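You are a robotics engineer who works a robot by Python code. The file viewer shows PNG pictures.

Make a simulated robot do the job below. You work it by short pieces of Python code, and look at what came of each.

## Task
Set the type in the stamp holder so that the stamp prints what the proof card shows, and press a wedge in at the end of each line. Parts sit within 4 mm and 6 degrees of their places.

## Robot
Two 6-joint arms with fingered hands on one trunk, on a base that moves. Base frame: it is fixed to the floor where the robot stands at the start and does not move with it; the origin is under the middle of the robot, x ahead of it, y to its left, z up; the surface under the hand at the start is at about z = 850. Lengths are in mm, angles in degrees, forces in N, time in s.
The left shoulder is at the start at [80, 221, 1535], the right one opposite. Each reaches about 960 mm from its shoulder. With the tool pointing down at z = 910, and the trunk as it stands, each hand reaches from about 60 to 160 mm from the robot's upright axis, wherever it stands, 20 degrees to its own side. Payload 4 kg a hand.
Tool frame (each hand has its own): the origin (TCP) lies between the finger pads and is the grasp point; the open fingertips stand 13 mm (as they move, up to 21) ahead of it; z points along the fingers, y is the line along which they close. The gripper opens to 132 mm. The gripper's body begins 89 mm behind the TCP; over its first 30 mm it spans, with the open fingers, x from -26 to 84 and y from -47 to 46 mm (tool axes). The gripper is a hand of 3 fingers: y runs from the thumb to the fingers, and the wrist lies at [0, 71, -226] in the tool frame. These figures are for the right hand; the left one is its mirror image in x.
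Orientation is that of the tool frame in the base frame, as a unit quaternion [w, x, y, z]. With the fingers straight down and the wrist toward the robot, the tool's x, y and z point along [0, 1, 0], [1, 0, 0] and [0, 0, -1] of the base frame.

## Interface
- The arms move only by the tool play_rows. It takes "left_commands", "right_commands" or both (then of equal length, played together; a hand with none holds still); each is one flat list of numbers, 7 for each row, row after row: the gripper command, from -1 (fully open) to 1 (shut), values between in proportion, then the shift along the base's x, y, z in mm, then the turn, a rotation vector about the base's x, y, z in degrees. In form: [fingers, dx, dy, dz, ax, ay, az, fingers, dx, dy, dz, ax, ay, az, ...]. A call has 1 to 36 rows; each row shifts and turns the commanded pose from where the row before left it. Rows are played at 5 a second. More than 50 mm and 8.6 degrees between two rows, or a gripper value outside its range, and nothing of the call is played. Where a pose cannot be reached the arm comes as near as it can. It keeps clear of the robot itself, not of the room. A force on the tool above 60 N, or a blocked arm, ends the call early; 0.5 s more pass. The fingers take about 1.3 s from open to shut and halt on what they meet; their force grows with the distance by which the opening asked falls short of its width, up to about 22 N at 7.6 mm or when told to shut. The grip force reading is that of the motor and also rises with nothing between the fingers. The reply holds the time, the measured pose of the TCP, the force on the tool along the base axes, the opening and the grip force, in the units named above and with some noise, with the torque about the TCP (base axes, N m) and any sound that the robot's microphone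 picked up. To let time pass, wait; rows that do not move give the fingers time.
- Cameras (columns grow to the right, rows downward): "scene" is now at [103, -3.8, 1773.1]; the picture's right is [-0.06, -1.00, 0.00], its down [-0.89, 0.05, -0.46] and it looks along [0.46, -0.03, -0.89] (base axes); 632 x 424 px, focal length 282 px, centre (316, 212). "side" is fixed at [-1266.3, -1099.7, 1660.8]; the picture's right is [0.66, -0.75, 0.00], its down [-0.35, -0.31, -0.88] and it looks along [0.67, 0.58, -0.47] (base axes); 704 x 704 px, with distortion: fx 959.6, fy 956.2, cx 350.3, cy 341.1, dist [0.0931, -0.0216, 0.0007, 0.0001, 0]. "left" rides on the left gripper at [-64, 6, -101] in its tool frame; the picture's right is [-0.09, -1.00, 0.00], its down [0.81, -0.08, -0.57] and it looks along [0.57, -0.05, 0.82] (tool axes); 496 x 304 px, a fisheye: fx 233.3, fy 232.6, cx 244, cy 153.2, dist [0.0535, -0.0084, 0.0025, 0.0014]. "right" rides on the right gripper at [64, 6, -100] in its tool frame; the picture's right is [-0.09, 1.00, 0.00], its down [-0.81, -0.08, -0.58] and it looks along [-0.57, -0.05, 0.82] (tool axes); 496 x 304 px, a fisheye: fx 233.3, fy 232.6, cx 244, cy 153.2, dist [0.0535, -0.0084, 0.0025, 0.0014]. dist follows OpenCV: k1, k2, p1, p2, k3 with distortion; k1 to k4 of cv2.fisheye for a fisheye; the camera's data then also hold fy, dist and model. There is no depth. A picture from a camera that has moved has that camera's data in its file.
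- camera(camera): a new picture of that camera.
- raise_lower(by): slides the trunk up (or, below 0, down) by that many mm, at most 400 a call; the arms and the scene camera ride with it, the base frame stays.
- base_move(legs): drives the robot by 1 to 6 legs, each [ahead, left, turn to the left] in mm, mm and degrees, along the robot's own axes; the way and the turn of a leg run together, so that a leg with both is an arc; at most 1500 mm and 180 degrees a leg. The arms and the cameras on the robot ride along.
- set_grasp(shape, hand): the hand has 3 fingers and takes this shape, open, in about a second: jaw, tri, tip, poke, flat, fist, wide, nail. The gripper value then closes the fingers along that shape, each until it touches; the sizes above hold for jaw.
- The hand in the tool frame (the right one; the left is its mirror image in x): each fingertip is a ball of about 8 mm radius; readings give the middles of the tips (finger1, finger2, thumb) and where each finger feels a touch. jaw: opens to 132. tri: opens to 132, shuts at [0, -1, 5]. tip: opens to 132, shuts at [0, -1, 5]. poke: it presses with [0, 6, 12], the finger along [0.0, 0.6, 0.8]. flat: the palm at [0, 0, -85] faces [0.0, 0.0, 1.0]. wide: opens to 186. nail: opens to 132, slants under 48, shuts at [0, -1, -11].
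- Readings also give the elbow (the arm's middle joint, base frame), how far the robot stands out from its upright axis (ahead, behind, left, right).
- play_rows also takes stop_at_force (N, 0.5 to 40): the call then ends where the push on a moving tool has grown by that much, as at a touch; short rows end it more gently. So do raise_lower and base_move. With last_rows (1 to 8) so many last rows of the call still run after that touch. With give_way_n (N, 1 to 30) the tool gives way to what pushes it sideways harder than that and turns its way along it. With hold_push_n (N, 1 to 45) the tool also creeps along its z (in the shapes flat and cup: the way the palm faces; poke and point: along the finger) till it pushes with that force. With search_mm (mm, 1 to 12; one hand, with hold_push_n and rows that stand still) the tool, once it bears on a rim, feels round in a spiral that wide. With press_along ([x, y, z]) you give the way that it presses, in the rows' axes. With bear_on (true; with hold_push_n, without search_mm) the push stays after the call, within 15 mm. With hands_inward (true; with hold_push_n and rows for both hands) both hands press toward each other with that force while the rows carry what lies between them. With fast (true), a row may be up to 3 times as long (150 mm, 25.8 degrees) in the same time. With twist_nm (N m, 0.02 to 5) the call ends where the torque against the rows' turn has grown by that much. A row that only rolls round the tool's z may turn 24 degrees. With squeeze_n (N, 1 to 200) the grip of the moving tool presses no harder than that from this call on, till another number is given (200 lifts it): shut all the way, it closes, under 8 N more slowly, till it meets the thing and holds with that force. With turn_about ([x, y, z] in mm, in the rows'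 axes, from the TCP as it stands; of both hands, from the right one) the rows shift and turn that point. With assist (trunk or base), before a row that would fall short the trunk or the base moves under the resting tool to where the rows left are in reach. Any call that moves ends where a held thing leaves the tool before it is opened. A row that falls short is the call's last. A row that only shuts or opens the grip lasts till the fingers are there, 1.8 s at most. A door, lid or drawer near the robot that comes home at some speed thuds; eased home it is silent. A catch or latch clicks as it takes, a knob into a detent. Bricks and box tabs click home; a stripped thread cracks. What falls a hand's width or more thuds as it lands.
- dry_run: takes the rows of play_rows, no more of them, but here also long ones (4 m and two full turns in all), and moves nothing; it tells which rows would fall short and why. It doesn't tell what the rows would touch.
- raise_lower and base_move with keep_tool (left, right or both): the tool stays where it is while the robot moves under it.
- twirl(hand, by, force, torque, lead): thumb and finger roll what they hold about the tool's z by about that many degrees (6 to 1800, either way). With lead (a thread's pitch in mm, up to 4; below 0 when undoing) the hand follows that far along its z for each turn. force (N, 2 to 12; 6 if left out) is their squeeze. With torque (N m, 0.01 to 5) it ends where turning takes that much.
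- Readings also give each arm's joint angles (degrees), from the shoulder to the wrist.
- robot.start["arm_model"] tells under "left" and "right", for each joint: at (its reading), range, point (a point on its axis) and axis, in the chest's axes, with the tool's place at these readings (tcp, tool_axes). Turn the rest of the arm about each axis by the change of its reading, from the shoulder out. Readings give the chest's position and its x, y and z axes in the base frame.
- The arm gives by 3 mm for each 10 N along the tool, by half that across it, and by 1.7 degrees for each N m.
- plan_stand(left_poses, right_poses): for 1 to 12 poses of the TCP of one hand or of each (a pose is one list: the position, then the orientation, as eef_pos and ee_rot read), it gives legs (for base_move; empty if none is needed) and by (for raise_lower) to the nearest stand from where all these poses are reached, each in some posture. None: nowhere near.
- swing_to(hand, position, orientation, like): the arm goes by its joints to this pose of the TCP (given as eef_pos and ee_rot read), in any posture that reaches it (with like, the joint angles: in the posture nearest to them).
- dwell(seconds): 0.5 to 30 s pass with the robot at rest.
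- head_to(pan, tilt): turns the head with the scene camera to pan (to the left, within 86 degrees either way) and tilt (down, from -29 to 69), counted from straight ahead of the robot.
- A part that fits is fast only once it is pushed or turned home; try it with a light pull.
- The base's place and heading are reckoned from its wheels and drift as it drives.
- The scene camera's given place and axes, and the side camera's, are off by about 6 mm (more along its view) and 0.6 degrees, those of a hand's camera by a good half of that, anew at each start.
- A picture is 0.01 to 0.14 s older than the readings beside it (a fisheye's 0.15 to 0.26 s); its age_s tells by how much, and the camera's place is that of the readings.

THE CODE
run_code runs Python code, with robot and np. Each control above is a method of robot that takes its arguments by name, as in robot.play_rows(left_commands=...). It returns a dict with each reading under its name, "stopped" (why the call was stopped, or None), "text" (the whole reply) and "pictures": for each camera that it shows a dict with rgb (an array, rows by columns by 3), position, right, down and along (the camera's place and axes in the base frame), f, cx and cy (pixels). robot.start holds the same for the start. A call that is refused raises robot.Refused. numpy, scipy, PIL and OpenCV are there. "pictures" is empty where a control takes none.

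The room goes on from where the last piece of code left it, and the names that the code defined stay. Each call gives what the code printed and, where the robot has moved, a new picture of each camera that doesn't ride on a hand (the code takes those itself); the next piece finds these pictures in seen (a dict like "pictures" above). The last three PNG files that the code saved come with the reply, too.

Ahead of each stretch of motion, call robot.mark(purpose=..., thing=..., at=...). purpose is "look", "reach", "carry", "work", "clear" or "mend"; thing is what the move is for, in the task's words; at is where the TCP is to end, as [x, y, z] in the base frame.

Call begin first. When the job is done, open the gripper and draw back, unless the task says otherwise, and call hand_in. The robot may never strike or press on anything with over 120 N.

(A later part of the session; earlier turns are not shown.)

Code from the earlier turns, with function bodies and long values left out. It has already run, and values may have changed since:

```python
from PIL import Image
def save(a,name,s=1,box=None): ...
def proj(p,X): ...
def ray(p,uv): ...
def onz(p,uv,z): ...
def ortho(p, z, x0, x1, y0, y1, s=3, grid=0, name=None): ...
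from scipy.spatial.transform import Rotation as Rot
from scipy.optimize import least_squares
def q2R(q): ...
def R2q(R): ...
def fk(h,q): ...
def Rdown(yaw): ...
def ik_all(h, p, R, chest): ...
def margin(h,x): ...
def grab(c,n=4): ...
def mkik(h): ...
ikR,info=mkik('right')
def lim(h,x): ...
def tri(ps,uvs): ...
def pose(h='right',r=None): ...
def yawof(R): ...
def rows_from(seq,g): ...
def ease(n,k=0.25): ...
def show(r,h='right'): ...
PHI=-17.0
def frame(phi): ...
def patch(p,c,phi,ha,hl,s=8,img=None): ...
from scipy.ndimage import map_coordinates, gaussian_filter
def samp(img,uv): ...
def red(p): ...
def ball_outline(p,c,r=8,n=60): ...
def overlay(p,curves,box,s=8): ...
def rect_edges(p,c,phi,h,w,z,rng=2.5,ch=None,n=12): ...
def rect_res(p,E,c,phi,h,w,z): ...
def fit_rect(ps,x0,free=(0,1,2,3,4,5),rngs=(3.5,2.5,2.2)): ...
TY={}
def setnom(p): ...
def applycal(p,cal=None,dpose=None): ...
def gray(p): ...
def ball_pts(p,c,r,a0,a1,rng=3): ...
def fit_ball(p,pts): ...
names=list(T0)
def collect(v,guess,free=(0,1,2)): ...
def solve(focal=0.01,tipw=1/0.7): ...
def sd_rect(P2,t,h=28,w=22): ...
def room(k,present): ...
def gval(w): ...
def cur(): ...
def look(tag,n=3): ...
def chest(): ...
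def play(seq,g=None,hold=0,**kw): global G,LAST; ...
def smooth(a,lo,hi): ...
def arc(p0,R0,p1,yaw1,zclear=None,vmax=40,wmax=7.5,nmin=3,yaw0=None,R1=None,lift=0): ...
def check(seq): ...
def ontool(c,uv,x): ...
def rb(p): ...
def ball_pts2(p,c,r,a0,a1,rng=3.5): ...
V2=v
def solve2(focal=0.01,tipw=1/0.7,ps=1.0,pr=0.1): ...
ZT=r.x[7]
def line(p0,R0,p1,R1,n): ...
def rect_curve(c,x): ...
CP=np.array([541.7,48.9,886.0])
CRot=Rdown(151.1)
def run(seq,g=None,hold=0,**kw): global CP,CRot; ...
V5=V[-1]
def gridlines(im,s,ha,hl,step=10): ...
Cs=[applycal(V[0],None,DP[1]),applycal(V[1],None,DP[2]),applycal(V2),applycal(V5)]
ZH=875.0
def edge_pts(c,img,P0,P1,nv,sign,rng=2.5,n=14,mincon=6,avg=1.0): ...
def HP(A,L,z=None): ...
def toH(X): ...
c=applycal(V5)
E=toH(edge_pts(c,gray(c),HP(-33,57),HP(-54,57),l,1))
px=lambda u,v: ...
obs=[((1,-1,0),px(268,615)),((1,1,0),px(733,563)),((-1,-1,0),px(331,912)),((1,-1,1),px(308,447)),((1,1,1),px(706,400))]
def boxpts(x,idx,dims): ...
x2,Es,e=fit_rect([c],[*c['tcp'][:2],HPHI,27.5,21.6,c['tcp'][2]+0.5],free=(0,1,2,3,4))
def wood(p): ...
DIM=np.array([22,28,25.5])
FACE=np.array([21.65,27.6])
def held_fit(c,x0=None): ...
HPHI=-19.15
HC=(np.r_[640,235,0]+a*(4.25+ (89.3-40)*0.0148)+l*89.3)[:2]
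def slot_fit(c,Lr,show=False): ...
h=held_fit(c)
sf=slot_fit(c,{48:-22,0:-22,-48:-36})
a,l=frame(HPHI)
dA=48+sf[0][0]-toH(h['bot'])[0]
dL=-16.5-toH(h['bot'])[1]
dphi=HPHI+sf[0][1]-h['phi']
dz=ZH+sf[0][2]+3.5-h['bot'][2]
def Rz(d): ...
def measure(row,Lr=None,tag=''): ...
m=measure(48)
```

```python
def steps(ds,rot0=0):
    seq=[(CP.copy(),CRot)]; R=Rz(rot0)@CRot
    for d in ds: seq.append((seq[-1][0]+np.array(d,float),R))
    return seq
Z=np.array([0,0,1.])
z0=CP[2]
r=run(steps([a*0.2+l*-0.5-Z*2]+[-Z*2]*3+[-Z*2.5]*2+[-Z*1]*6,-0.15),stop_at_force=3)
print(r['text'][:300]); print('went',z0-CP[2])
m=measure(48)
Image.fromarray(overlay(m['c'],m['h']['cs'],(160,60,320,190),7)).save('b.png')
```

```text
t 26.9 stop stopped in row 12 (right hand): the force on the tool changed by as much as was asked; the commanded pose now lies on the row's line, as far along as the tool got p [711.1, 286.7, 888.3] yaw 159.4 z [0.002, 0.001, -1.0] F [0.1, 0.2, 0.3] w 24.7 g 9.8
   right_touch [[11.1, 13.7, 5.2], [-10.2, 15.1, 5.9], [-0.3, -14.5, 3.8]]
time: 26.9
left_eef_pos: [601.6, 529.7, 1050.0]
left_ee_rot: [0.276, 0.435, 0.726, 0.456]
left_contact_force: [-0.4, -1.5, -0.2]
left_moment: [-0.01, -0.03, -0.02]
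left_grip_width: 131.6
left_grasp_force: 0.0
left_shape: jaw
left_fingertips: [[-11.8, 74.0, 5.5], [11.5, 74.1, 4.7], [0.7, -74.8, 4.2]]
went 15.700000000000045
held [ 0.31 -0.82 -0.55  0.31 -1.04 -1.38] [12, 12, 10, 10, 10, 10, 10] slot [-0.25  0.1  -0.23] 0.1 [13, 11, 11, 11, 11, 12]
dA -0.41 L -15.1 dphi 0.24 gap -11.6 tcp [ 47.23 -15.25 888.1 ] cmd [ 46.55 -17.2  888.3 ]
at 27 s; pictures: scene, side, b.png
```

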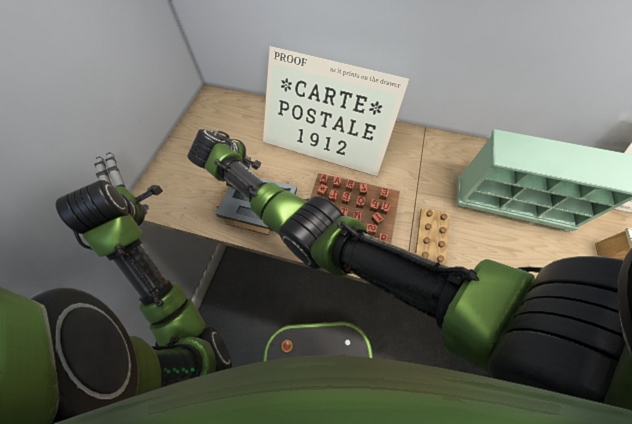

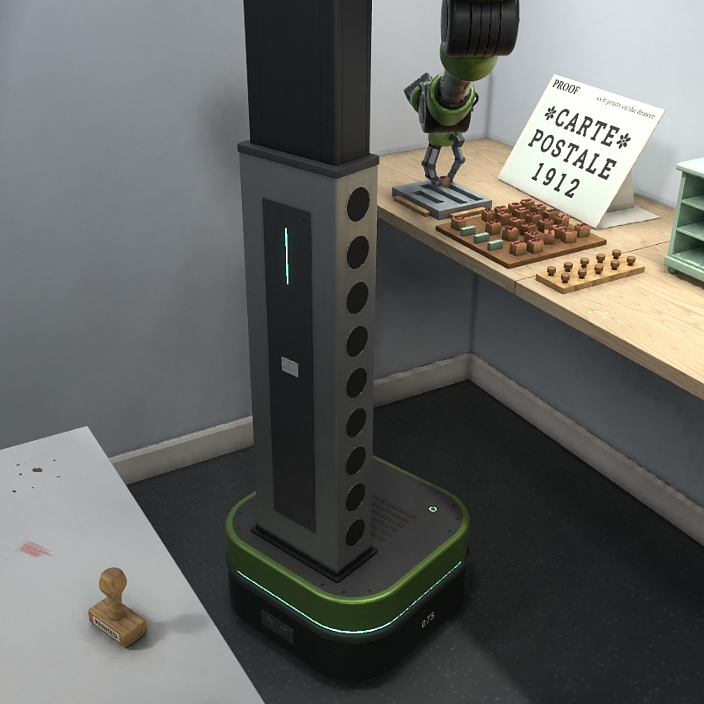

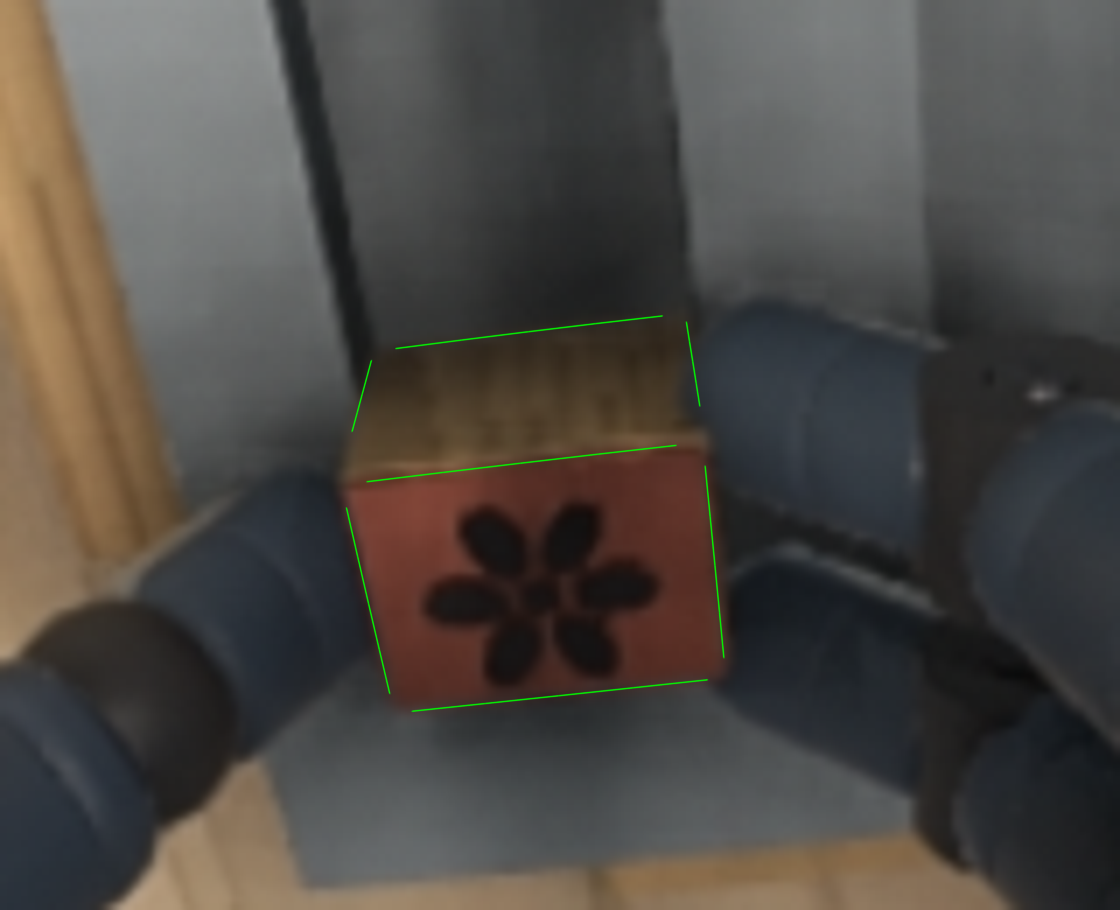

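```python
CP=np.r_[(HP(46.9,-17.3))[:2],888.3]; CRot=Rdown(159.45)
l0=toH(CP)[1]
r=run(steps([Z*0.6+l*1.5-a*0.3]+[l*1.2]*6),stop_at_force=2.5)
print('slid',toH(CP)[1]-l0)
m=measure(48)
c=m['c']
Image.fromarray(gridlines(patch(c,HP(0,-30),HPHI,85,60,6),6,85,60)).save('a.png')
E=toH(edge_pts(c,gray(c),HP(-37,-33),HP(-58,-33),l,1,4)); print('3 left end',E[:,1].mean())
```

```text
t 28.9 stop None p [712.9, 292.7, 887.8] yaw 159.4 z [0.002, 0.001, -1.0] F [1.2, -0.5, 0.4] w 24.6 g 10.0
   right_touch [[11.0, 13.2, 4.7], [-10.2, 13.3, 5.6], [0.5, -14.0, 4.4]]
slid 8.700000000000001
held [ 0.38 -0.96 -0.53  0.55 -0.87 -1.77] [12, 12, 10, 10, 10, 10, 10] slot [-1.19  0.06 -0.28] 0.09 [13, 11, 11, 11, 11, 11]
dA 0.05 L -8.4 dphi -0.14 gap -11.4 tcp [ 45.51  -8.4  888.24] cmd [ 46.6  -8.6 888.9]
3 left end -32.26073958961914
at 29 s; pictures: scene, side, a.png
```

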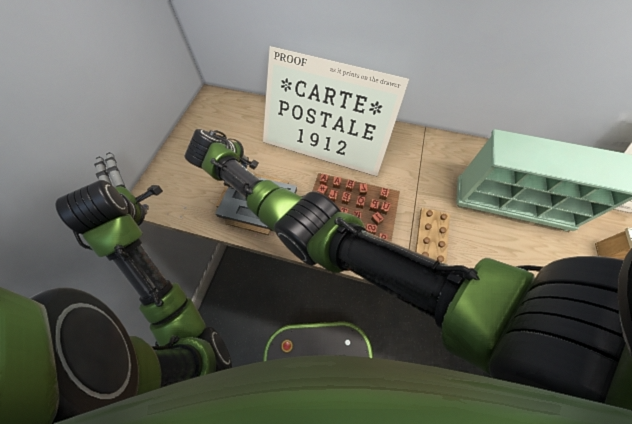

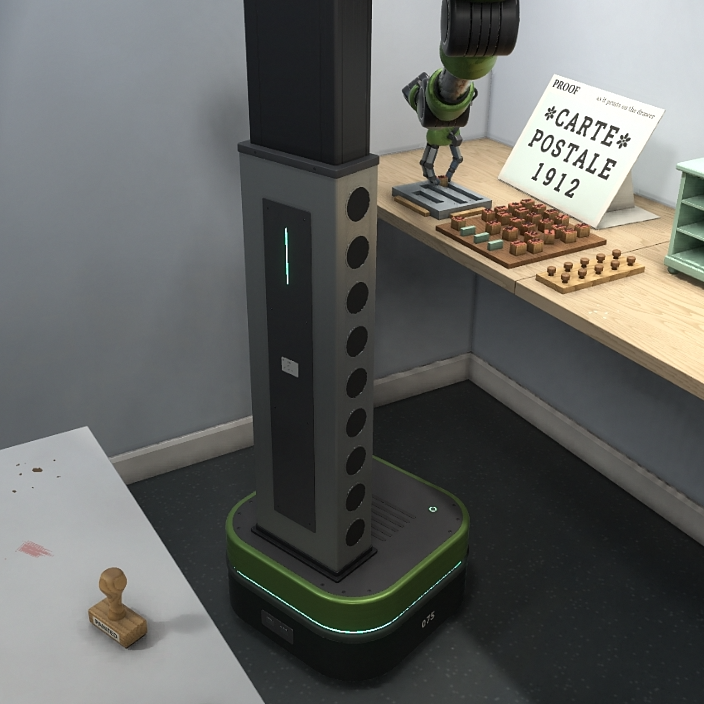

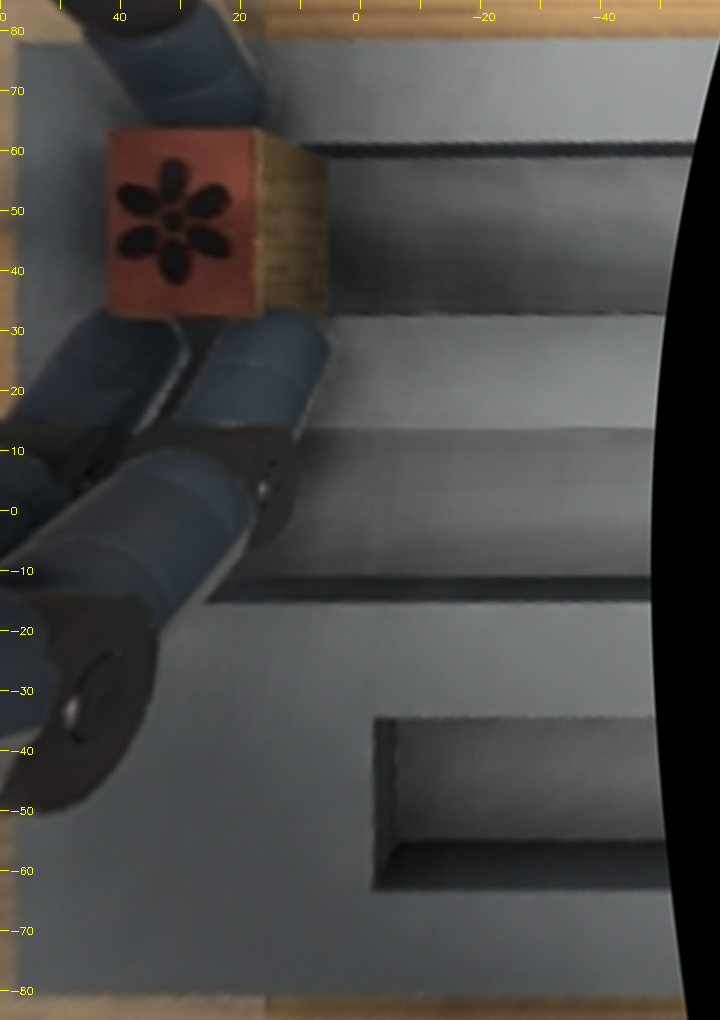

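```python
c=applycal(V2)
def capsule_outline(c,A,B,r=8):
    return [ball_outline(c,c['tcp']+c['R']@(A+(B-A)*u),r) for u in (0,.5,1)]
cs=[]
for t,sl,sg in zip(V2['tips'],(35,35,29),(1,1,-1)):
    d=np.array([0,sg*np.sin(np.radians(sl)),-np.cos(np.radians(sl))]); cs+=capsule_outline(c,t,t+d*20)
Image.fromarray(overlay(c,cs,(140,90,350,200),6)).save('a.png')
print(ontool(c,(90+918/4,70+184/4),22),ontool(c,(90+918/4,70+184/4),21))
sc=grab('side',4); save(sc['rgb'],'s.png',12,(400,125,480,205))
```

```text
[ 22.    38.83 -18.34] [ 21.    39.46 -16.39]
at 29 s; pictures: a.png, s.png
```

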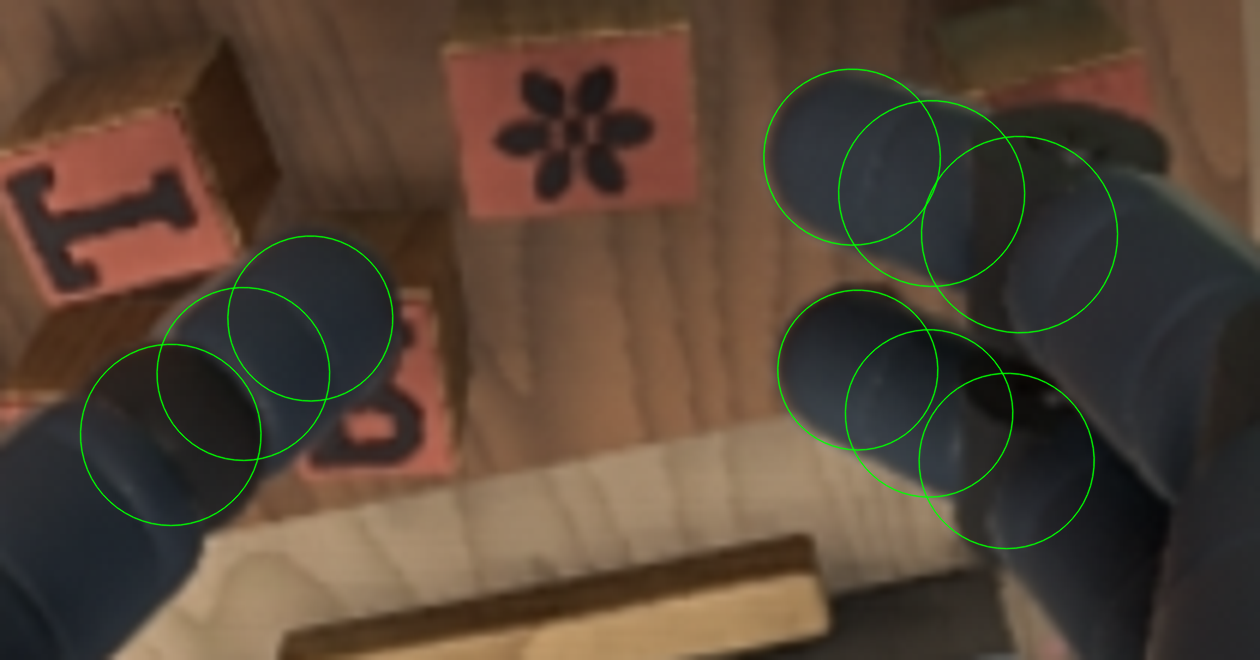

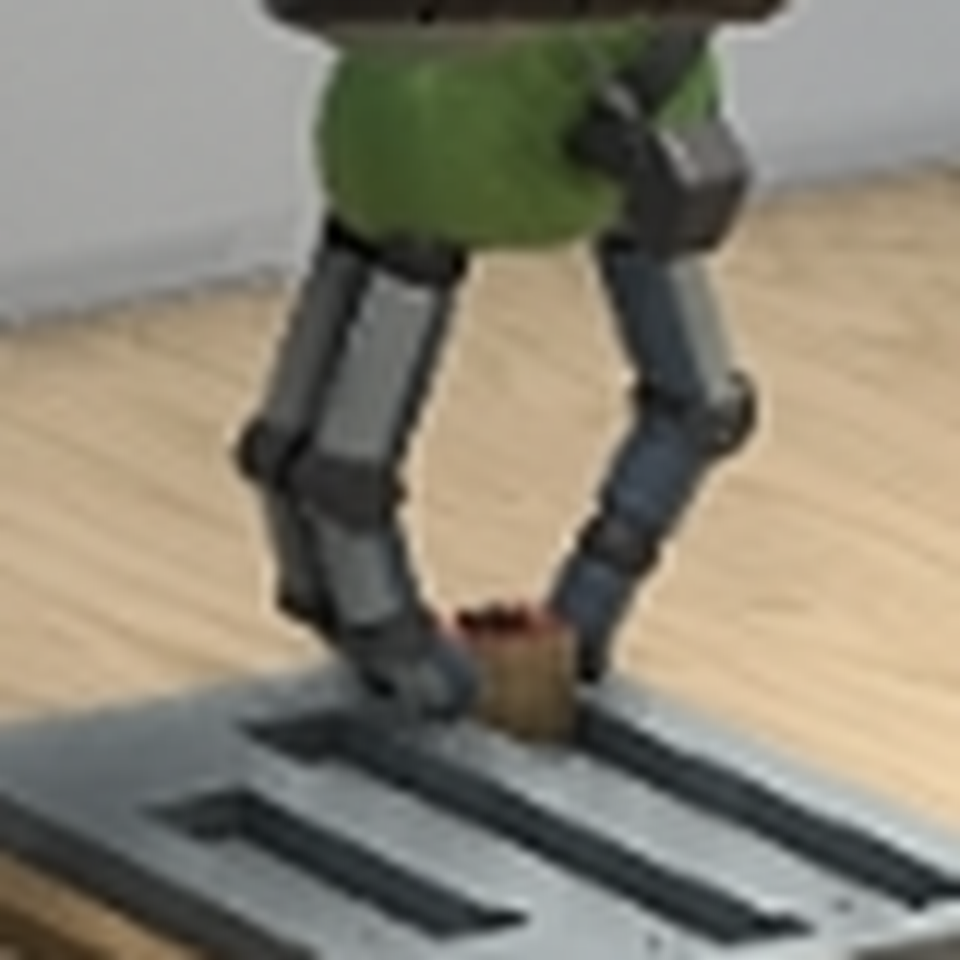

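```python
def tips_at(w): return np.array([[12,w/2+7.0,5.1],[-12,w/2+7.1,5.2],[0.3,-w/2-9.2,3.9]])
def capsules(w):
    out=[]
    for t,sl,sg in zip(tips_at(w),(38,38,28),(1,1,-1)):
        d=np.array([0,sg*np.sin(np.radians(sl)),-np.cos(np.radians(sl))]); out.append(t+np.linspace(0,22,12)[:,None]*d)
    return np.array(out)
def box_d(X,t,top=None,h=28,w=22):
    top=ZT if top is None else top
    d2=sd_rect(X,t,h,w); dz=X[...,2]-top
    return np.where(dz>0,np.hypot(np.maximum(d2,0),dz),d2)
def clearance(p,yaw,w,others,det=False):
    X=np.array(p)+capsules(w)@Rdown(yaw).T; best=[(99,'')]*3
    for j in others:
        d=box_d(X,TY[j]).min(1)-8.2
        best=[min(b,(round(float(x),1),j)) for b,x in zip(best,d)]
    return best if det else min(best)[0]
present=[k for k in names if k!='st2']
def rep(k,present,w=32,dz=0.5,flip=0):
    t=TY[k]; yaw=t[2]+180+flip; p=np.r_[t[:2],ZT+dz]+Rdown(yaw)[:,1]*1.1
    return clearance(p,yaw,w,[j for j in present if j!=k],True)
for k in ['E1','E2','T1','T2','R','A1','A2','C','st1','L','S','O','P','n2','n1a','n9','n1b']: print(k,rep(k,present),' flipped',rep(k,present,flip=180))
print()
pr=list(present)
for k in ['E1','T2','R','A2','C','st1','E2','L','A1','T1','S','O','P','n2','n1a','n9','n1b']:
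    print(k,rep(k,pr),rep(k,pr,dz=2.5)); pr.remove(k)
```

```text
E1 [(1.5, 'T2'), (2.3, 'T2'), (0.3, 'B')]  flipped [(-0.6, 'B'), (-2.7, 'B'), (4.1, 'T2')]
E2 [(-3.1, 'U'), (-0.8, 'P'), (49.6, 'U')]  flipped [(41.6, 's7'), (49.9, 'U'), (0.2, 'U')]
T1 [(13.3, 'n2'), (-2.0, 'R'), (2.3, 'L')]  flipped [(-0.0, 'L'), (0.0, 'L'), (9.5, 'R')]
T2 [(10.5, 'n2'), (8.1, 'n2'), (4.2, 'E1')]  flipped [(1.3, 'E1'), (2.7, 'E1'), (11.4, 'n2')]
R [(-6.4, 'T1'), (17.1, 'T1'), (14.8, 'F')]  flipped [(27.1, 'F'), (3.2, 'F'), (5.6, 'T1')]
A1 [(-7.3, 'st1'), (0.9, 'st1'), (23.9, 'A2')]  flipped [(35.7, 'A2'), (13.3, 'A2'), (-8.1, 'st1')]
A2 [(1.1, 'L'), (-1.4, 'L'), (23.7, 'A1')]  flipped [(12.1, 'A1'), (16.2, 'B'), (2.3, 'L')]
C [(83.4, 'n2'), (64.7, 'R'), (35.9, 'n2')]  flipped [(23.6, 'n2'), (44.2, 'n2'), (75.9, 'R')]
st1 [(-7.9, 'F'), (5.1, 'F'), (-5.4, 'A1')]  flipped [(-9.6, 'A1'), (-0.2, 'A2'), (-5.2, 'F')]
L [(-0.4, 'T1'), (0.1, 'F'), (2.3, 'A2')]  flipped [(-1.2, 'A2'), (0.9, 'A2'), (2.4, 'T1')]
S [(0.0, 'n4'), (0.5, 'M'), (2.4, 'n9')]  flipped [(3.1, 'n1a'), (-8.8, 'n9'), (5.0, 'n4')]
O [(1.3, 'M'), (0.4, 'M'), (-1.8, 's7')]  flipped [(-2.3, 's7'), (-2.3, 's7'), (2.0, 'M')]
P [(-8.0, 'n1a'), (10.1, 'n1a'), (4.4, 'E2')]  flipped [(12.9, 's7'), (-0.8, 'E2'), (2.7, 'n1a')]
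n2 [(23.7, 'n4'), (31.8, 'C'), (11.7, 'T2')]  flipped [(11.7, 'T2'), (7.6, 'T2'), (34.6, 'n4')]
n1a [(24.7, 'U'), (2.4, 'S'), (3.6, 'P')]  flipped [(11.8, 'P'), (-6.6, 'P'), (13.0, 'S')]
n9 [(3.0, 'n1b'), (-8.5, 'n1b'), (15.0, 'S')]  flipped [(2.7, 'S'), (23.5, 'n1a'), (-7.4, 'n1b')]
n1b [(42.8, 'n9'), (43.5, 'n9'), (-7.7, 'n9')]  flipped [(2.5, 'n9'), (-8.2, 'n9'), (42.3, 'n9')]

E1 [(1.5, 'T2'), (2.3, 'T2'), (0.3, 'B')] [(2.7, 'T2'), (3.4, 'T2'), (1.3, 'B')]
T2 [(10.5, 'n2'), (8.1, 'n2'), (21.7, 'M')] [(11.6, 'n2'), (9.4, 'n2'), (21.7, 'M')]
R [(-6.4, 'T1'), (17.1, 'T1'), (14.8, 'F')] [(-6.4, 'T1'), (17.1, 'T1'), (14.8, 'F')]
A2 [(1.1, 'L'), (-1.4, 'L'), (23.7, 'A1')] [(2.3, 'L'), (-0.2, 'L'), (23.7, 'A1')]
C [(83.4, 'n2'), (73.5, 'n2'), (35.9, 'n2')] [(83.4, 'n2'), (73.5, 'n2'), (36.4, 'n2')]
st1 [(-7.9, 'F'), (5.1, 'F'), (-5.4, 'A1')] [(-6.6, 'F'), (5.2, 'F'), (-4.7, 'A1')]
E2 [(-3.1, 'U'), (-0.8, 'P'), (49.6, 'U')] [(-1.9, 'U'), (0.4, 'P'), (49.6, 'U')]
L [(-0.4, 'T1'), (0.1, 'F'), (23.4, 'B')] [(0.9, 'T1'), (0.1, 'F'), (23.8, 'B')]
A1 [(27.9, 'F'), (27.6, 'F'), (67.2, 'B')] [(28.6, 'F'), (28.4, 'F'), (67.2, 'B')]
T1 [(13.3, 'n2'), (21.5, 'F'), (14.7, 'F')] [(14.2, 'n2'), (21.5, 'F'), (14.8, 'F')]
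S [(0.0, 'n4'), (0.5, 'M'), (2.4, 'n9')] [(1.3, 'n4'), (1.3, 'M'), (2.5, 'n9')]
O [(1.3, 'M'), (0.4, 'M'), (-1.8, 's7')] [(2.2, 'M'), (1.6, 'M'), (-0.9, 's7')]
P [(-8.0, 'n1a'), (10.1, 'n1a'), (16.2, 'U')] [(-7.2, 'n1a'), (10.9, 'n1a'), (16.2, 'U')]
n2 [(23.7, 'n4'), (45.6, 'n4'), (30.0, 'n4')] [(23.7, 'n4'), (45.6, 'n4'), (30.0, 'n4')]
n1a [(24.7, 'U'), (11.4, 'n9'), (19.0, 'U')] [(24.7, 'U'), (12.4, 'n9'), (19.0, 'U')]
n9 [(3.0, 'n1b'), (-8.5, 'n1b'), (42.7, 'n1b')] [(3.0, 'n1b'), (-7.7, 'n1b'), (42.7, 'n1b')]
n1b [(85.5, 'n4'), (67.0, 'n4'), (57.6, 'n4')] [(85.5, 'n4'), (67.0, 'n4'), (57.6, 'n4')]
at 29 s; pictures: none, as the robot has not moved
```

```python
from scipy.optimize import minimize
def caps_from(tips):
    out=[]
    for t,sl,sg in zip(tips,(38,38,28),(1,1,-1)):
        d=np.array([0,sg*np.sin(np.radians(sl)),-np.cos(np.radians(sl))]); out.append(t+np.linspace(0,22,12)[:,None]*d)
    return np.array(out)
def plan_pick(k,others,w=None,tips=None,dz=1.0,M=None,xlim=2.0,ylim=6,cap=2.0):
    M=M or TY; t=M[k]; near=[j for j in others if j!=k and np.linalg.norm(M[j][:2]-t[:2])<75]
    best=None
    for ww in ([w] if (w or tips is not None) else (30,31,32,33,34)):
        C=caps_from(tips_at(ww) if tips is None else tips); ym=(C[:2,0,1].mean()+C[2,0,1])/2
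        for dy in np.arange(-ylim,ylim+.1,1.):
            R=Rdown(t[2]+180+dy); Cw=C@R.T
            for ox in np.arange(-xlim,xlim+.1,.5):
                oy=np.arange(-2.5,2.51,.125)
                Pp=np.r_[t[:2],ZT+dz]+R[:,0]*ox+(oy-ym)[:,None]*R[:,1]
                X=Pp[:,None,None,:]+Cw
                own=(sd_rect(X[:,:,0],t).min(1)-8.0)
                oth=np.min([box_d(X,M[j]).min((1,2)) for j in near]+[np.full(len(oy),99.)],0)-8.2
                sc=np.minimum(np.minimum(own,oth),cap)-0.12*abs(ox)-0.04*abs(dy)-0.01*np.abs(oy)+0.02*np.minimum(oth,4)
                i=np.argmax(sc)
                if best is None or sc[i]>best['sc']: best=dict(sc=sc[i],w=ww,dyaw=dy,ox=ox,oy=oy[i],own=own[i],oth=oth[i],p=Pp[i],yaw=t[2]+180+dy)
    return best
def pp(b): return {k:(round(float(v),1) if np.isscalar(v) else v) for k,v in b.items()}
pr=list(present)
for k in ['E1','T1','R','A1','C','st1','E2','L','A2','T2','S','O','n2','n1b','n9','n1a','P']:
    print(k,pp(plan_pick(k,pr,dz=1.5))); pr.remove(k)
for nm,p,y in (('C',[494,89,888],73.5),('C',[494,89,888],88),('S',[524,-92,888],74),('S',[524,-92,888],80),('R',[585,66,888],-123),('n1a',[557,-116,888],-147),('n9',[490,-121,888],164.5),('E2',[643,-150,888],157.6)):
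    print(nm,y,[lim('right',ikR(p,Rdown(y),chest()+[0,0,3+d])) for d in (0,50,100,150,200)])
Image.fromarray(gridlines(patch(Cs[1],(590,-30,861.6),PHI,160,160,3.3),3.3,160,160)).save('a.png')
```

```text
E1 {'sc': 1.4, 'w': 31.0, 'dyaw': 0.0, 'ox': 0.0, 'oy': 0.2, 'own': 1.4, 'oth': 1.4, 'p': array([632.81, -29.81, 888.65]), 'yaw': 162.0}
T1 {'sc': 1.7, 'w': 34.0, 'dyaw': 6.0, 'ox': 1.0, 'oy': 0.2, 'own': 2.8, 'oth': 2.2, 'p': array([594.19,  25.14, 888.65]), 'yaw': 165.2}
R {'sc': 2.1, 'w': 32.0, 'dyaw': 0.0, 'ox': 0.0, 'oy': 0.0, 'own': 2.1, 'oth': 14.8, 'p': array([585.68,  63.02, 888.65]), 'yaw': 236.9}
A1 {'sc': -2.5, 'w': 30.0, 'dyaw': 6.0, 'ox': 1.0, 'oy': -2.5, 'own': -1.5, 'oth': -2.1, 'p': array([708.44,  30.92, 888.65]), 'yaw': 167.2}
C {'sc': 2.1, 'w': 32.0, 'dyaw': 0.0, 'ox': 0.0, 'oy': 0.0, 'own': 2.1, 'oth': 90.8, 'p': array([496.16,  88.57, 888.65]), 'yaw': 73.1}
st1 {'sc': -3.8, 'w': 30.0, 'dyaw': 6.0, 'ox': 0.0, 'oy': -2.5, 'own': -1.9, 'oth': -3.5, 'p': array([667.59,  39.77, 888.65]), 'yaw': 152.0}
E2 {'sc': 0.1, 'w': 30.0, 'dyaw': 6.0, 'ox': 2.0, 'oy': -0.8, 'own': 0.5, 'oth': 0.6, 'p': array([ 642.39, -152.47,  888.65]), 'yaw': 163.4}
L {'sc': 1.9, 'w': 33.0, 'dyaw': 4.0, 'ox': 0.0, 'oy': 0.0, 'own': 2.0, 'oth': 2.0, 'p': array([643.79,   9.23, 888.65]), 'yaw': 162.0}
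A2 {'sc': 2.1, 'w': 32.0, 'dyaw': 0.0, 'ox': 0.0, 'oy': 0.0, 'own': 2.1, 'oth': 12.3, 'p': array([692.66,  -7.68, 888.65]), 'yaw': 164.6}
T2 {'sc': 2.1, 'w': 32.0, 'dyaw': 0.0, 'ox': 0.0, 'oy': 0.0, 'own': 2.1, 'oth': 8.7, 'p': array([580.7 , -16.55, 888.65]), 'yaw': 161.1}
S {'sc': 1.5, 'w': 32.0, 'dyaw': 6.0, 'ox': 2.0, 'oy': -0.1, 'own': 2.0, 'oth': 2.0, 'p': array([522.88, -90.32, 888.65]), 'yaw': 79.5}
O {'sc': 0.3, 'w': 30.0, 'dyaw': -2.0, 'ox': 0.0, 'oy': 0.8, 'own': 0.4, 'oth': 0.3, 'p': array([615.44, -72.32, 888.65]), 'yaw': 162.0}
n2 {'sc': 2.1, 'w': 32.0, 'dyaw': 0.0, 'ox': 0.0, 'oy': 0.0, 'own': 2.1, 'oth': 23.7, 'p': array([524.25,  11.33, 888.65]), 'yaw': 163.5}
n1b {'sc': -3.6, 'w': 30.0, 'dyaw': 6.0, 'ox': -2.0, 'oy': 2.5, 'own': -1.7, 'oth': -3.1, 'p': array([451.23, -96.36, 888.65]), 'yaw': 168.1}
n9 {'sc': 2.1, 'w': 32.0, 'dyaw': 0.0, 'ox': 0.0, 'oy': 0.0, 'own': 2.1, 'oth': 18.6, 'p': array([ 489.3 , -120.01,  888.65]), 'yaw': 164.3}
n1a {'sc': 2.1, 'w': 32.0, 'dyaw': 0.0, 'ox': 0.0, 'oy': 0.1, 'own': 2.0, 'oth': 4.0, 'p': array([ 556.63, -116.35,  888.65]), 'yaw': 212.9}
P {'sc': 2.1, 'w': 32.0, 'dyaw': 0.0, 'ox': 0.0, 'oy': 0.0, 'own': 2.1, 'oth': 8.6, 'p': array([ 602.36, -112.85,  888.65]), 'yaw': 157.1}
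C 73.5 ['J6:-26', 'J6:-19', 'J6:-12', 'J6:-4', 'J6:5']
C 88 ['J6:-19', 'J6:-13', 'J6:-6', 'J6:1', 'J6:10']
S 74 ['J6:-13', 'J6:-7', 'J6:-1', 'J6:6', 'J6:14']
S 80 ['J6:-10', 'J6:-4', 'J6:3', 'J6:9', 'J6:16']
R -123 ['J7:25', 'J7:29', 'J7:32', 'J7:36', 'J7:42']
n1a -147 ['J7:25', 'J7:29', 'J7:32', 'J7:37', 'J7:42']
n9 164.5 ['J7:15', 'J7:17', 'J7:20', 'J7:24', 'J7:28']
E2 157.6 ['J7:15', 'J7:18', 'J7:21', 'J7:24', 'J7:28']
at 29 s; pictures: a.png
```

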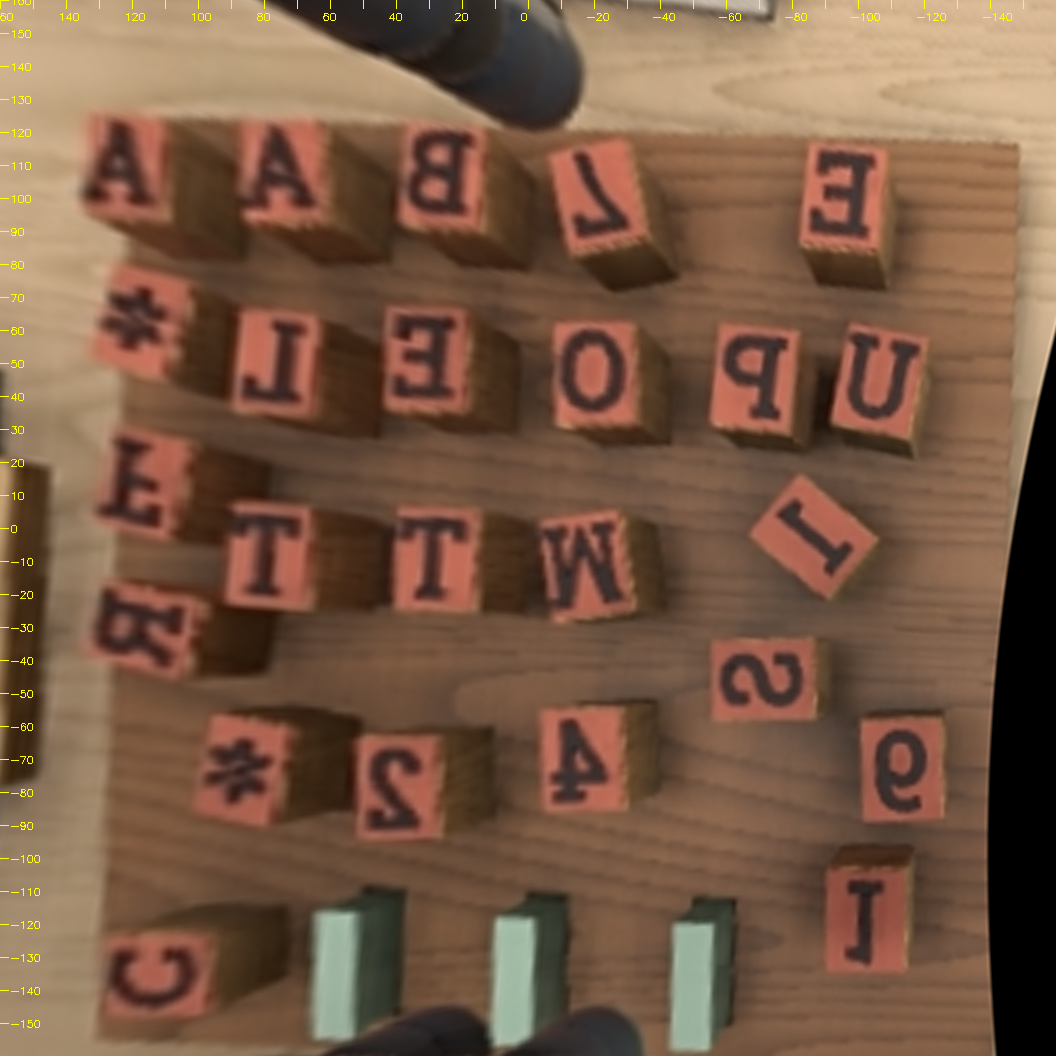

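```python
def flow(p1,yaw1,lift=22,drop=0,zc=None,vmax=42,wmax=7.5,yaw0=None,vlift=12,vdrop=12):
    p0=CP.copy(); R0=CRot; p1=np.array(p1,float)
    y0=yawof(R0) if yaw0 is None else yaw0
    E0=Rot.from_matrix(R0@Rdown(y0).T).as_rotvec()
    A=p0+Z*lift; D=p1+Z*drop; zc=max(A[2],D[2])+10 if zc is None else zc
    t=np.linspace(0,1,240)[:,None]; c1=np.r_[A[:2],max(zc,A[2]+3)]; c2=np.r_[D[:2],max(zc,D[2]+3)]
    B=(1-t)**3*A+3*(1-t)**2*t*c1+3*(1-t)*t*t*c2+t**3*D
    Pp=np.vstack([np.linspace(p0,A,30)[:-1],B,np.linspace(D,p1,30)[1:]]); u=np.r_[np.zeros(29),smooth(t[:,0],0,1),np.ones(29)]
    vv=np.r_[np.full(29,vlift),np.linspace(vlift,vmax,50),np.full(139,vmax),np.linspace(vmax,vdrop,50),np.full(29,vdrop)]
    cc=np.r_[0,np.cumsum(np.maximum(np.linalg.norm(np.diff(Pp,axis=0),axis=1)/vv,np.abs(np.diff(u))*abs(yaw1-y0)/wmax)+1e-6)]
    n=int(np.ceil(cc[-1]+1.2)); s=ease(n,min(.5,1.2/n))*cc[-1]; seq=[]
    for si in s:
        ui=np.interp(si,cc,u); seq.append((np.array([np.interp(si,cc,Pp[:,j]) for j in range(3)]),Rot.from_rotvec(E0*(1-ui)).as_matrix()@Rdown(y0+(yaw1-y0)*ui)))
    seq[0]=(p0,R0); return seq
def release_to(p1,yaw1,w,wrel=34,**kw):
    seq=flow(p1,yaw1,**kw); ck=check(seq); assert ck[0]>0.5,ck
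    seq=[seq[0]]*2+seq; n=len(seq)-1
    g=[gval(wrel)]*5+[gval(w)]*(n-5)
    return run(seq,g,hold=3)
def wrap(a): return (a+180)%360-180
def aim(k,dz=1.2,**kw):
    global AIM
    c=look('hover '+k); x,Es,e=fit_rect([c],TY[k],free=(0,1,2),rngs=(4,2.5,2)); n=[int((Es[0][:,0]==i).sum()) for i in range(4)]
    d=x[:3]-TY[k][:3]; M={j:TY[j]+np.r_[d[:2],0,0,0,0] for j in present}; M[k]=x; seenn=[]
    for j in present:
        if j!=k and np.linalg.norm(TY[j][:2]-x[:2])<62:
            try: xj,Ej,ej=fit_rect([c],M[j],free=(0,1,2),rngs=(2.5,2))
            except Exception: continue
            nj=[int((Ej[0][:,0]==i).sum()) for i in range(4)]
            if min(nj)>=7 and ej<.2: seenn.append((j,(xj-M[j])[:3].round(1).tolist())); M[j]=xj
    b=plan_pick(k,present,tips=c['tips'],dz=dz,M=M,**kw)
    dp=b['p']-c['tcp']; dp[2]=0.5*dp[2]+0.5*(b['p'][2]-CP[2]); dy=wrap(b['yaw']-yawof(c['R']))
    print(k,'seen-map',d,n,round(e,2),'nbrs',seenn); print(pp(b),'dp',dp,'dyaw %.1f'%dy,'tips',c['tips'].tolist(),'cam-cmd',c['tcp']-CP)
    AIM=dict(k=k,c=c,x=x,M=M,b=b,dp=dp,dy=dy)
    cs=[rect_curve(c,M[j]) for j in M if np.linalg.norm(M[j][:2]-x[:2])<62]+[ball_outline(c,c['tcp']+c['R']@t) for t in c['tips']]
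    Image.fromarray(overlay(c,cs,(100,30,380,210),3.5)).save('aim.png'); return AIM
def hoverpose(k,dz=1.2,**kw):
    b=plan_pick(k,present,dz=dz,**kw); return np.r_[b['p'][:2],ZT+21],b['yaw'],b['w']
p1,y1,w=hoverpose('E1')
robot.mark(purpose='reach',thing='type E',at=[*p1[:2],888])
release_to(p1,y1,w)
aim('E1');
```

```text
t 33.8 stop None p [632.7, -29.1, 906.9] yaw 161.9 z [0.002, 0.001, -1.0] F [0.1, 0.2, 0.1] w 29.2 g 0.2
E1 seen-map [ 1.23 -0.49 -0.51] [12, 12, 12, 12] 0.11 nbrs [('B', [0.9, -0.3, 0.6]), ('L', [0.2, 0.2, 0.3]), ('O', [-0.3, 0.1, 0.1])]
{'sc': 1.3, 'w': None, 'dyaw': 4.0, 'ox': 0.0, 'oy': 0.1, 'own': 1.9, 'oth': 1.4, 'p': array([634.21, -30.43, 888.35]), 'yaw': 165.5} dp [  0.2   -2.08 -20.1 ] dyaw 3.4 tips [[11.4, 23.5, 6.3], [-12.6, 22.7, 6.0], [0.1, -25.1, 4.6]] cam-cmd [1.21 1.46 0.6 ]
at 34 s; pictures: scene, side, aim.png
```

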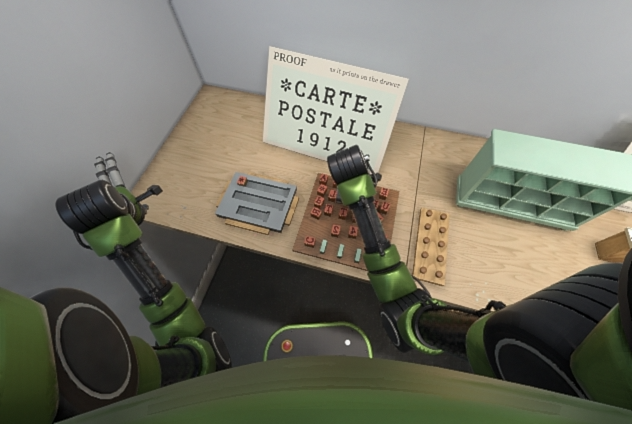

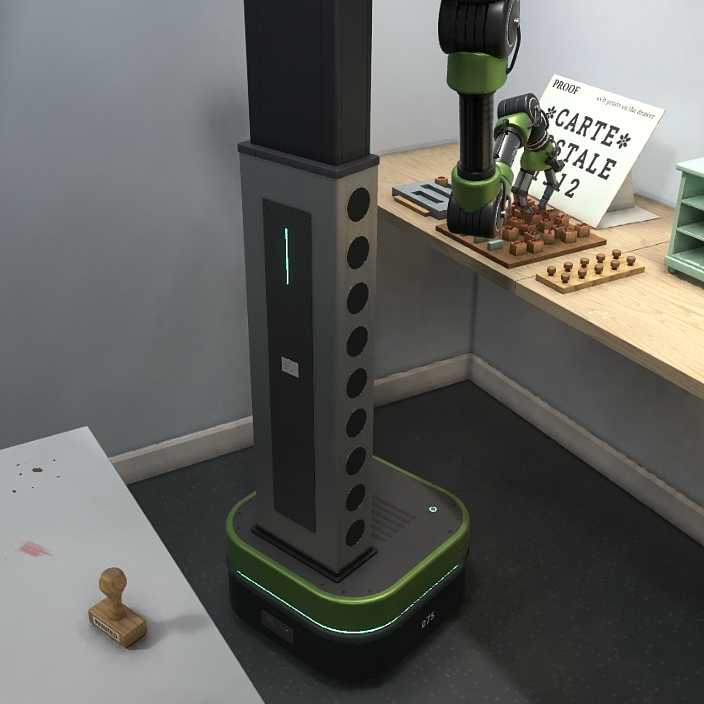

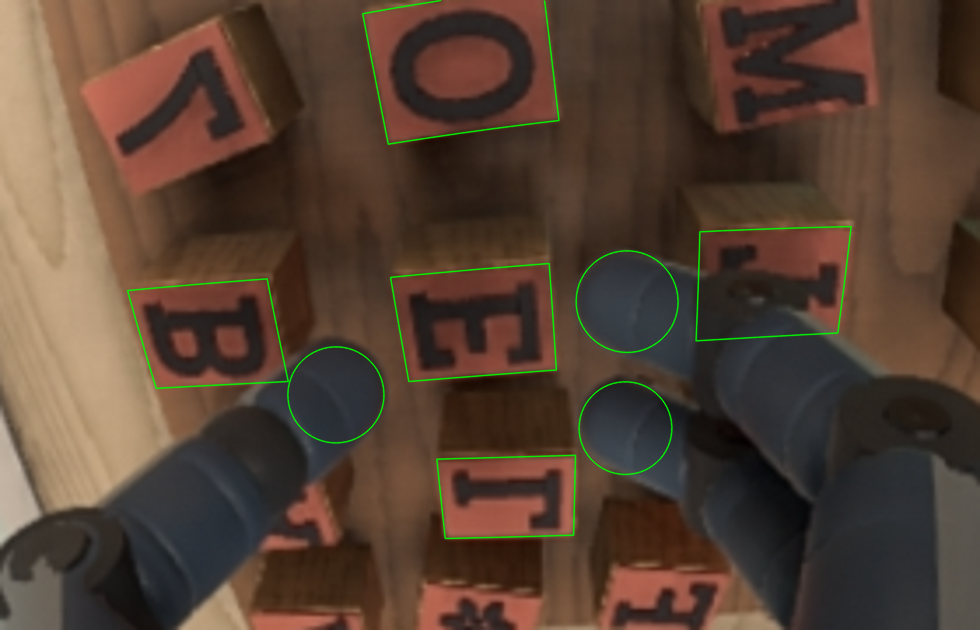

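```python
def descend_grip(dp=None,dy=None):
    dp=AIM['dp'] if dp is None else dp; dy=AIM['dy'] if dy is None else dy
    lat=np.r_[dp[:2],0]; h=-dp[2]
    r=run(steps([lat-Z*2,-Z*(h-2)*.33,-Z*(h-2)*.33,-Z*(h-2)*.22,-Z*(h-2)*.12],dy),stop_at_force=4)
    if r['stopped']: return False
    r=run(steps([Z*0]),1.0,hold=1,squeeze_n=10)
    ok=22<r['right_grip_width']<28 and len(r.get('right_touch',[]))>=2
    if ok and AIM['k'] in present: present.remove(AIM['k'])
    return ok
def held_now():
    c=look('held',2); h=held_fit(c); print('held',h['x'],h['n'],round(h['e'],2)); return h
def carry(row,L,hx=None,gap=4.0,**kw):
    hx=np.array([0,-.6,1,0,0,0]) if hx is None else hx
    yaw=HPHI+180+hx[5]; R=Rdown(yaw)
    p1=HP(row+AOFF,L,ZH+gap+25.5)-R@np.r_[hx[:2],hx[2]]
    kw.setdefault('zc',932)
    seq=flow(p1,yaw,lift=30,drop=14,**kw); ck=check(seq); assert ck[0]>0.5,ck
    run(seq,hold=3)
AOFF=0.0
ok=descend_grip()
if ok:
    h=held_now()
    robot.mark(purpose='carry',thing='type E to line 1',at=HP(48,-32,890).tolist())
    carry(48,-39,h['x'])
    m=measure(48)
    Image.fromarray(overlay(m['c'],m['h']['cs'],(140,40,340,200),6)).save('b.png')
```

```text
t 35.3 stop None p [632.2, -31.6, 888.8] yaw 165.0 z [0.003, -0.0, -1.0] F [-0.3, 0.0, 0.4] w 29.2 g 0.1
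t 36.3 stop None p [633.1, -31.3, 887.3] yaw 165.0 z [0.0, 0.0, -1.0] F [0.8, -0.4, -0.5] w 23.3 g 10.1
   right_touch [[9.6, 14.8, 4.6], [-11.1, 13.9, 4.8], [0.0, -13.5, 4.1]]
held [-0.93 -0.43  2.65  0.51 -2.31  2.83] [12, 12, 10, 10, 0, 1, 9] 0.19
t 40.3 stop None p [705.2, 264.8, 908.0] yaw 163.6 z [0.002, 0.007, -1.0] F [0.4, -0.2, 0.3] w 24.3 g 10.3
   right_touch [[10.2, 14.1, 5.1], [-11.2, 12.6, 5.0], [1.0, -14.1, 3.2]]
held [ 0.12 -0.72  1.    0.77 -1.58  3.02] [12, 5, 10, 10, 10, 10, 10] slot [-0.04  0.31  0.91] 0.09 [12, 12, 12, 12, 13, 14]
dA -1.02 L -38.6 dphi 0.52 gap 5.9 tcp [ 47.95 -39.45 908.26] cmd [ 47.62 -39.95 907.15]
at 40 s; pictures: scene, side, b.png
```

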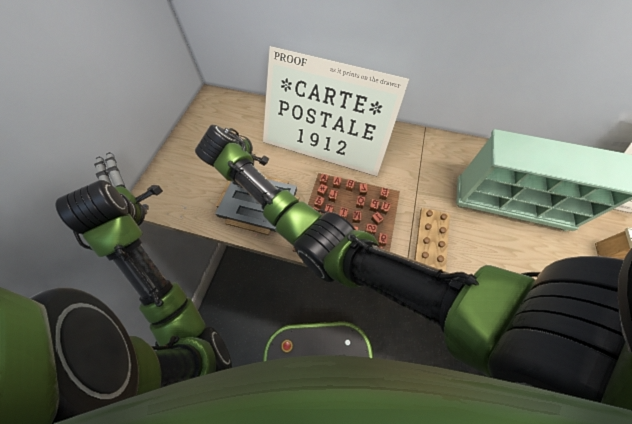

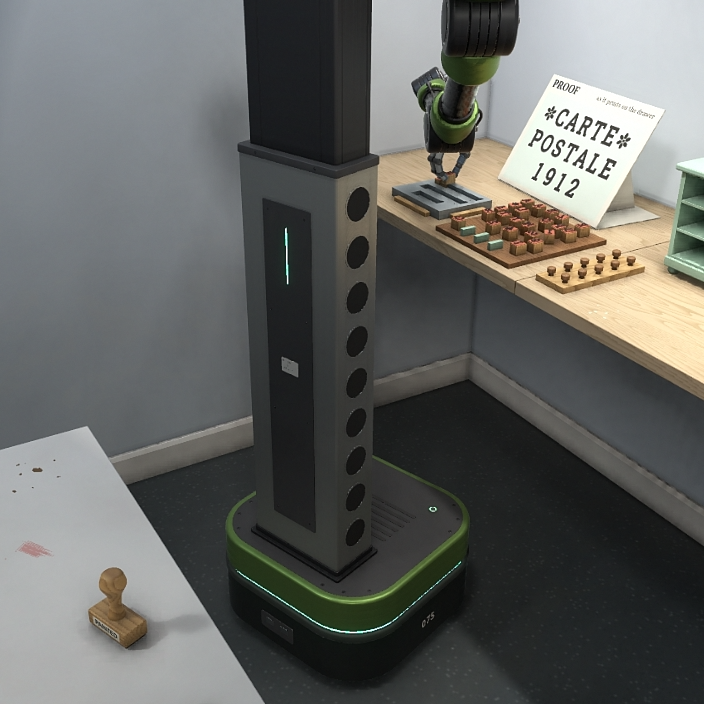

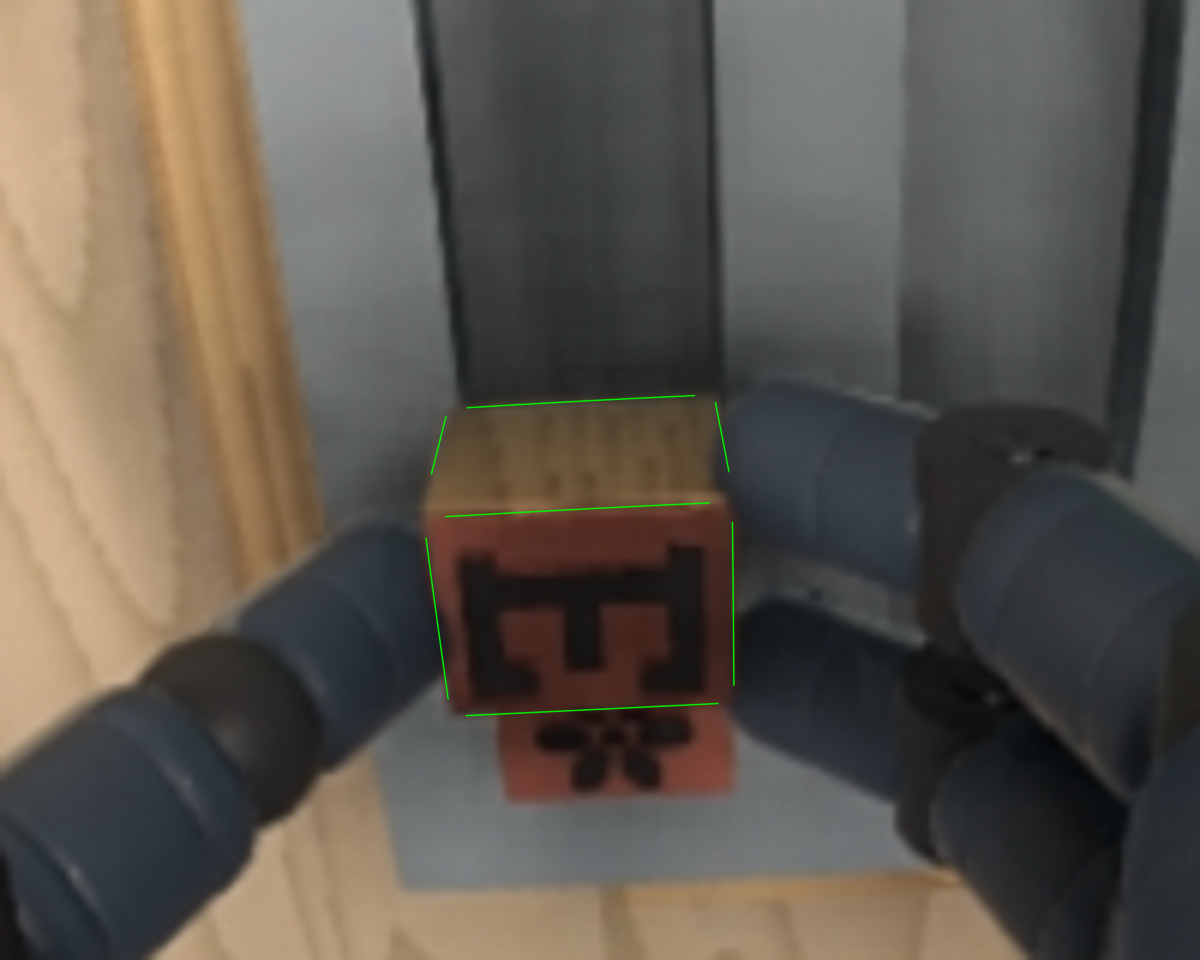

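```python
def insert(m,Lfinal,over=2.0):
    a,l=frame(HPHI); z0=CP[2]; tot=m['gap']+10.9
    first=a*m['dA']-Z*min(1.,max(m['gap']-3,0)); rest=tot+first[2]
    ds=[first,-Z*1.5,-Z*2.5]+[-Z*(rest-4)*f for f in (.3,.3,.25,.15)]
    r=run(steps(ds,m['dphi']),stop_at_force=4)
    went=z0-CP[2]
    if r['stopped'] and went<tot-3.5:
        print('STOPPED HIGH after',went,'of',tot); return False
    d=Lfinal-m['L']+over; n=int(np.ceil(d/1.6)); l0=toH(CP)[1]
    ds=[l*d/n]*n
    if r['stopped']: ds[0]=ds[0]+Z*.6
    r=run(steps(ds),stop_at_force=2.5); print('slid %.1f of %.1f'%(toH(CP)[1]-l0,d))
    return True
ok=insert(m,-32)
m2=measure(48)
c=m2['c']; E=toH(edge_pts(c,gray(c),HP(-37,-33),HP(-58,-33),l,1,4)); print('3 left end',E[:,1].mean() if len(E) else None)
Image.fromarray(overlay(m2['c'],m2['h']['cs'],(140,40,340,200),6)).save('b.png')
```

```text
t 42.1 stop None p [702.4, 265.8, 891.4] yaw 164.2 z [-0.001, 0.004, -1.0] F [0.3, -0.4, 1.2] w 24.6 g 9.8
   right_touch [[9.6, 14.7, 5.0], [-11.4, 12.9, 4.6], [0.4, -15.3, 3.6]]
t 43.9 stop None p [706.0, 272.4, 889.2] yaw 164.2 z [-0.001, 0.004, -1.0] F [0.2, -1.2, 0.0] w 24.6 g 10.2
   right_touch [[11.4, 13.7, 4.5], [-10.7, 12.4, 4.4], [0.6, -15.1, 3.7]]
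slid 8.6 of 8.6
held [-0.12 -1.12  1.22  0.22 -1.03  2.41] [12, 2, 10, 10, 10, 9, 10] slot [-1.39  0.25  0.49] 0.08 [12, 12, 11, 12, 12, 13]
dA 0.16 L -30.6 dphi -0.58 gap -11.5 tcp [ 45.3  -31.32 890.67] cmd [ 46.59 -31.32 890.39]
3 left end -33.02949649392629
at 44 s; pictures: scene, side, b.png
```

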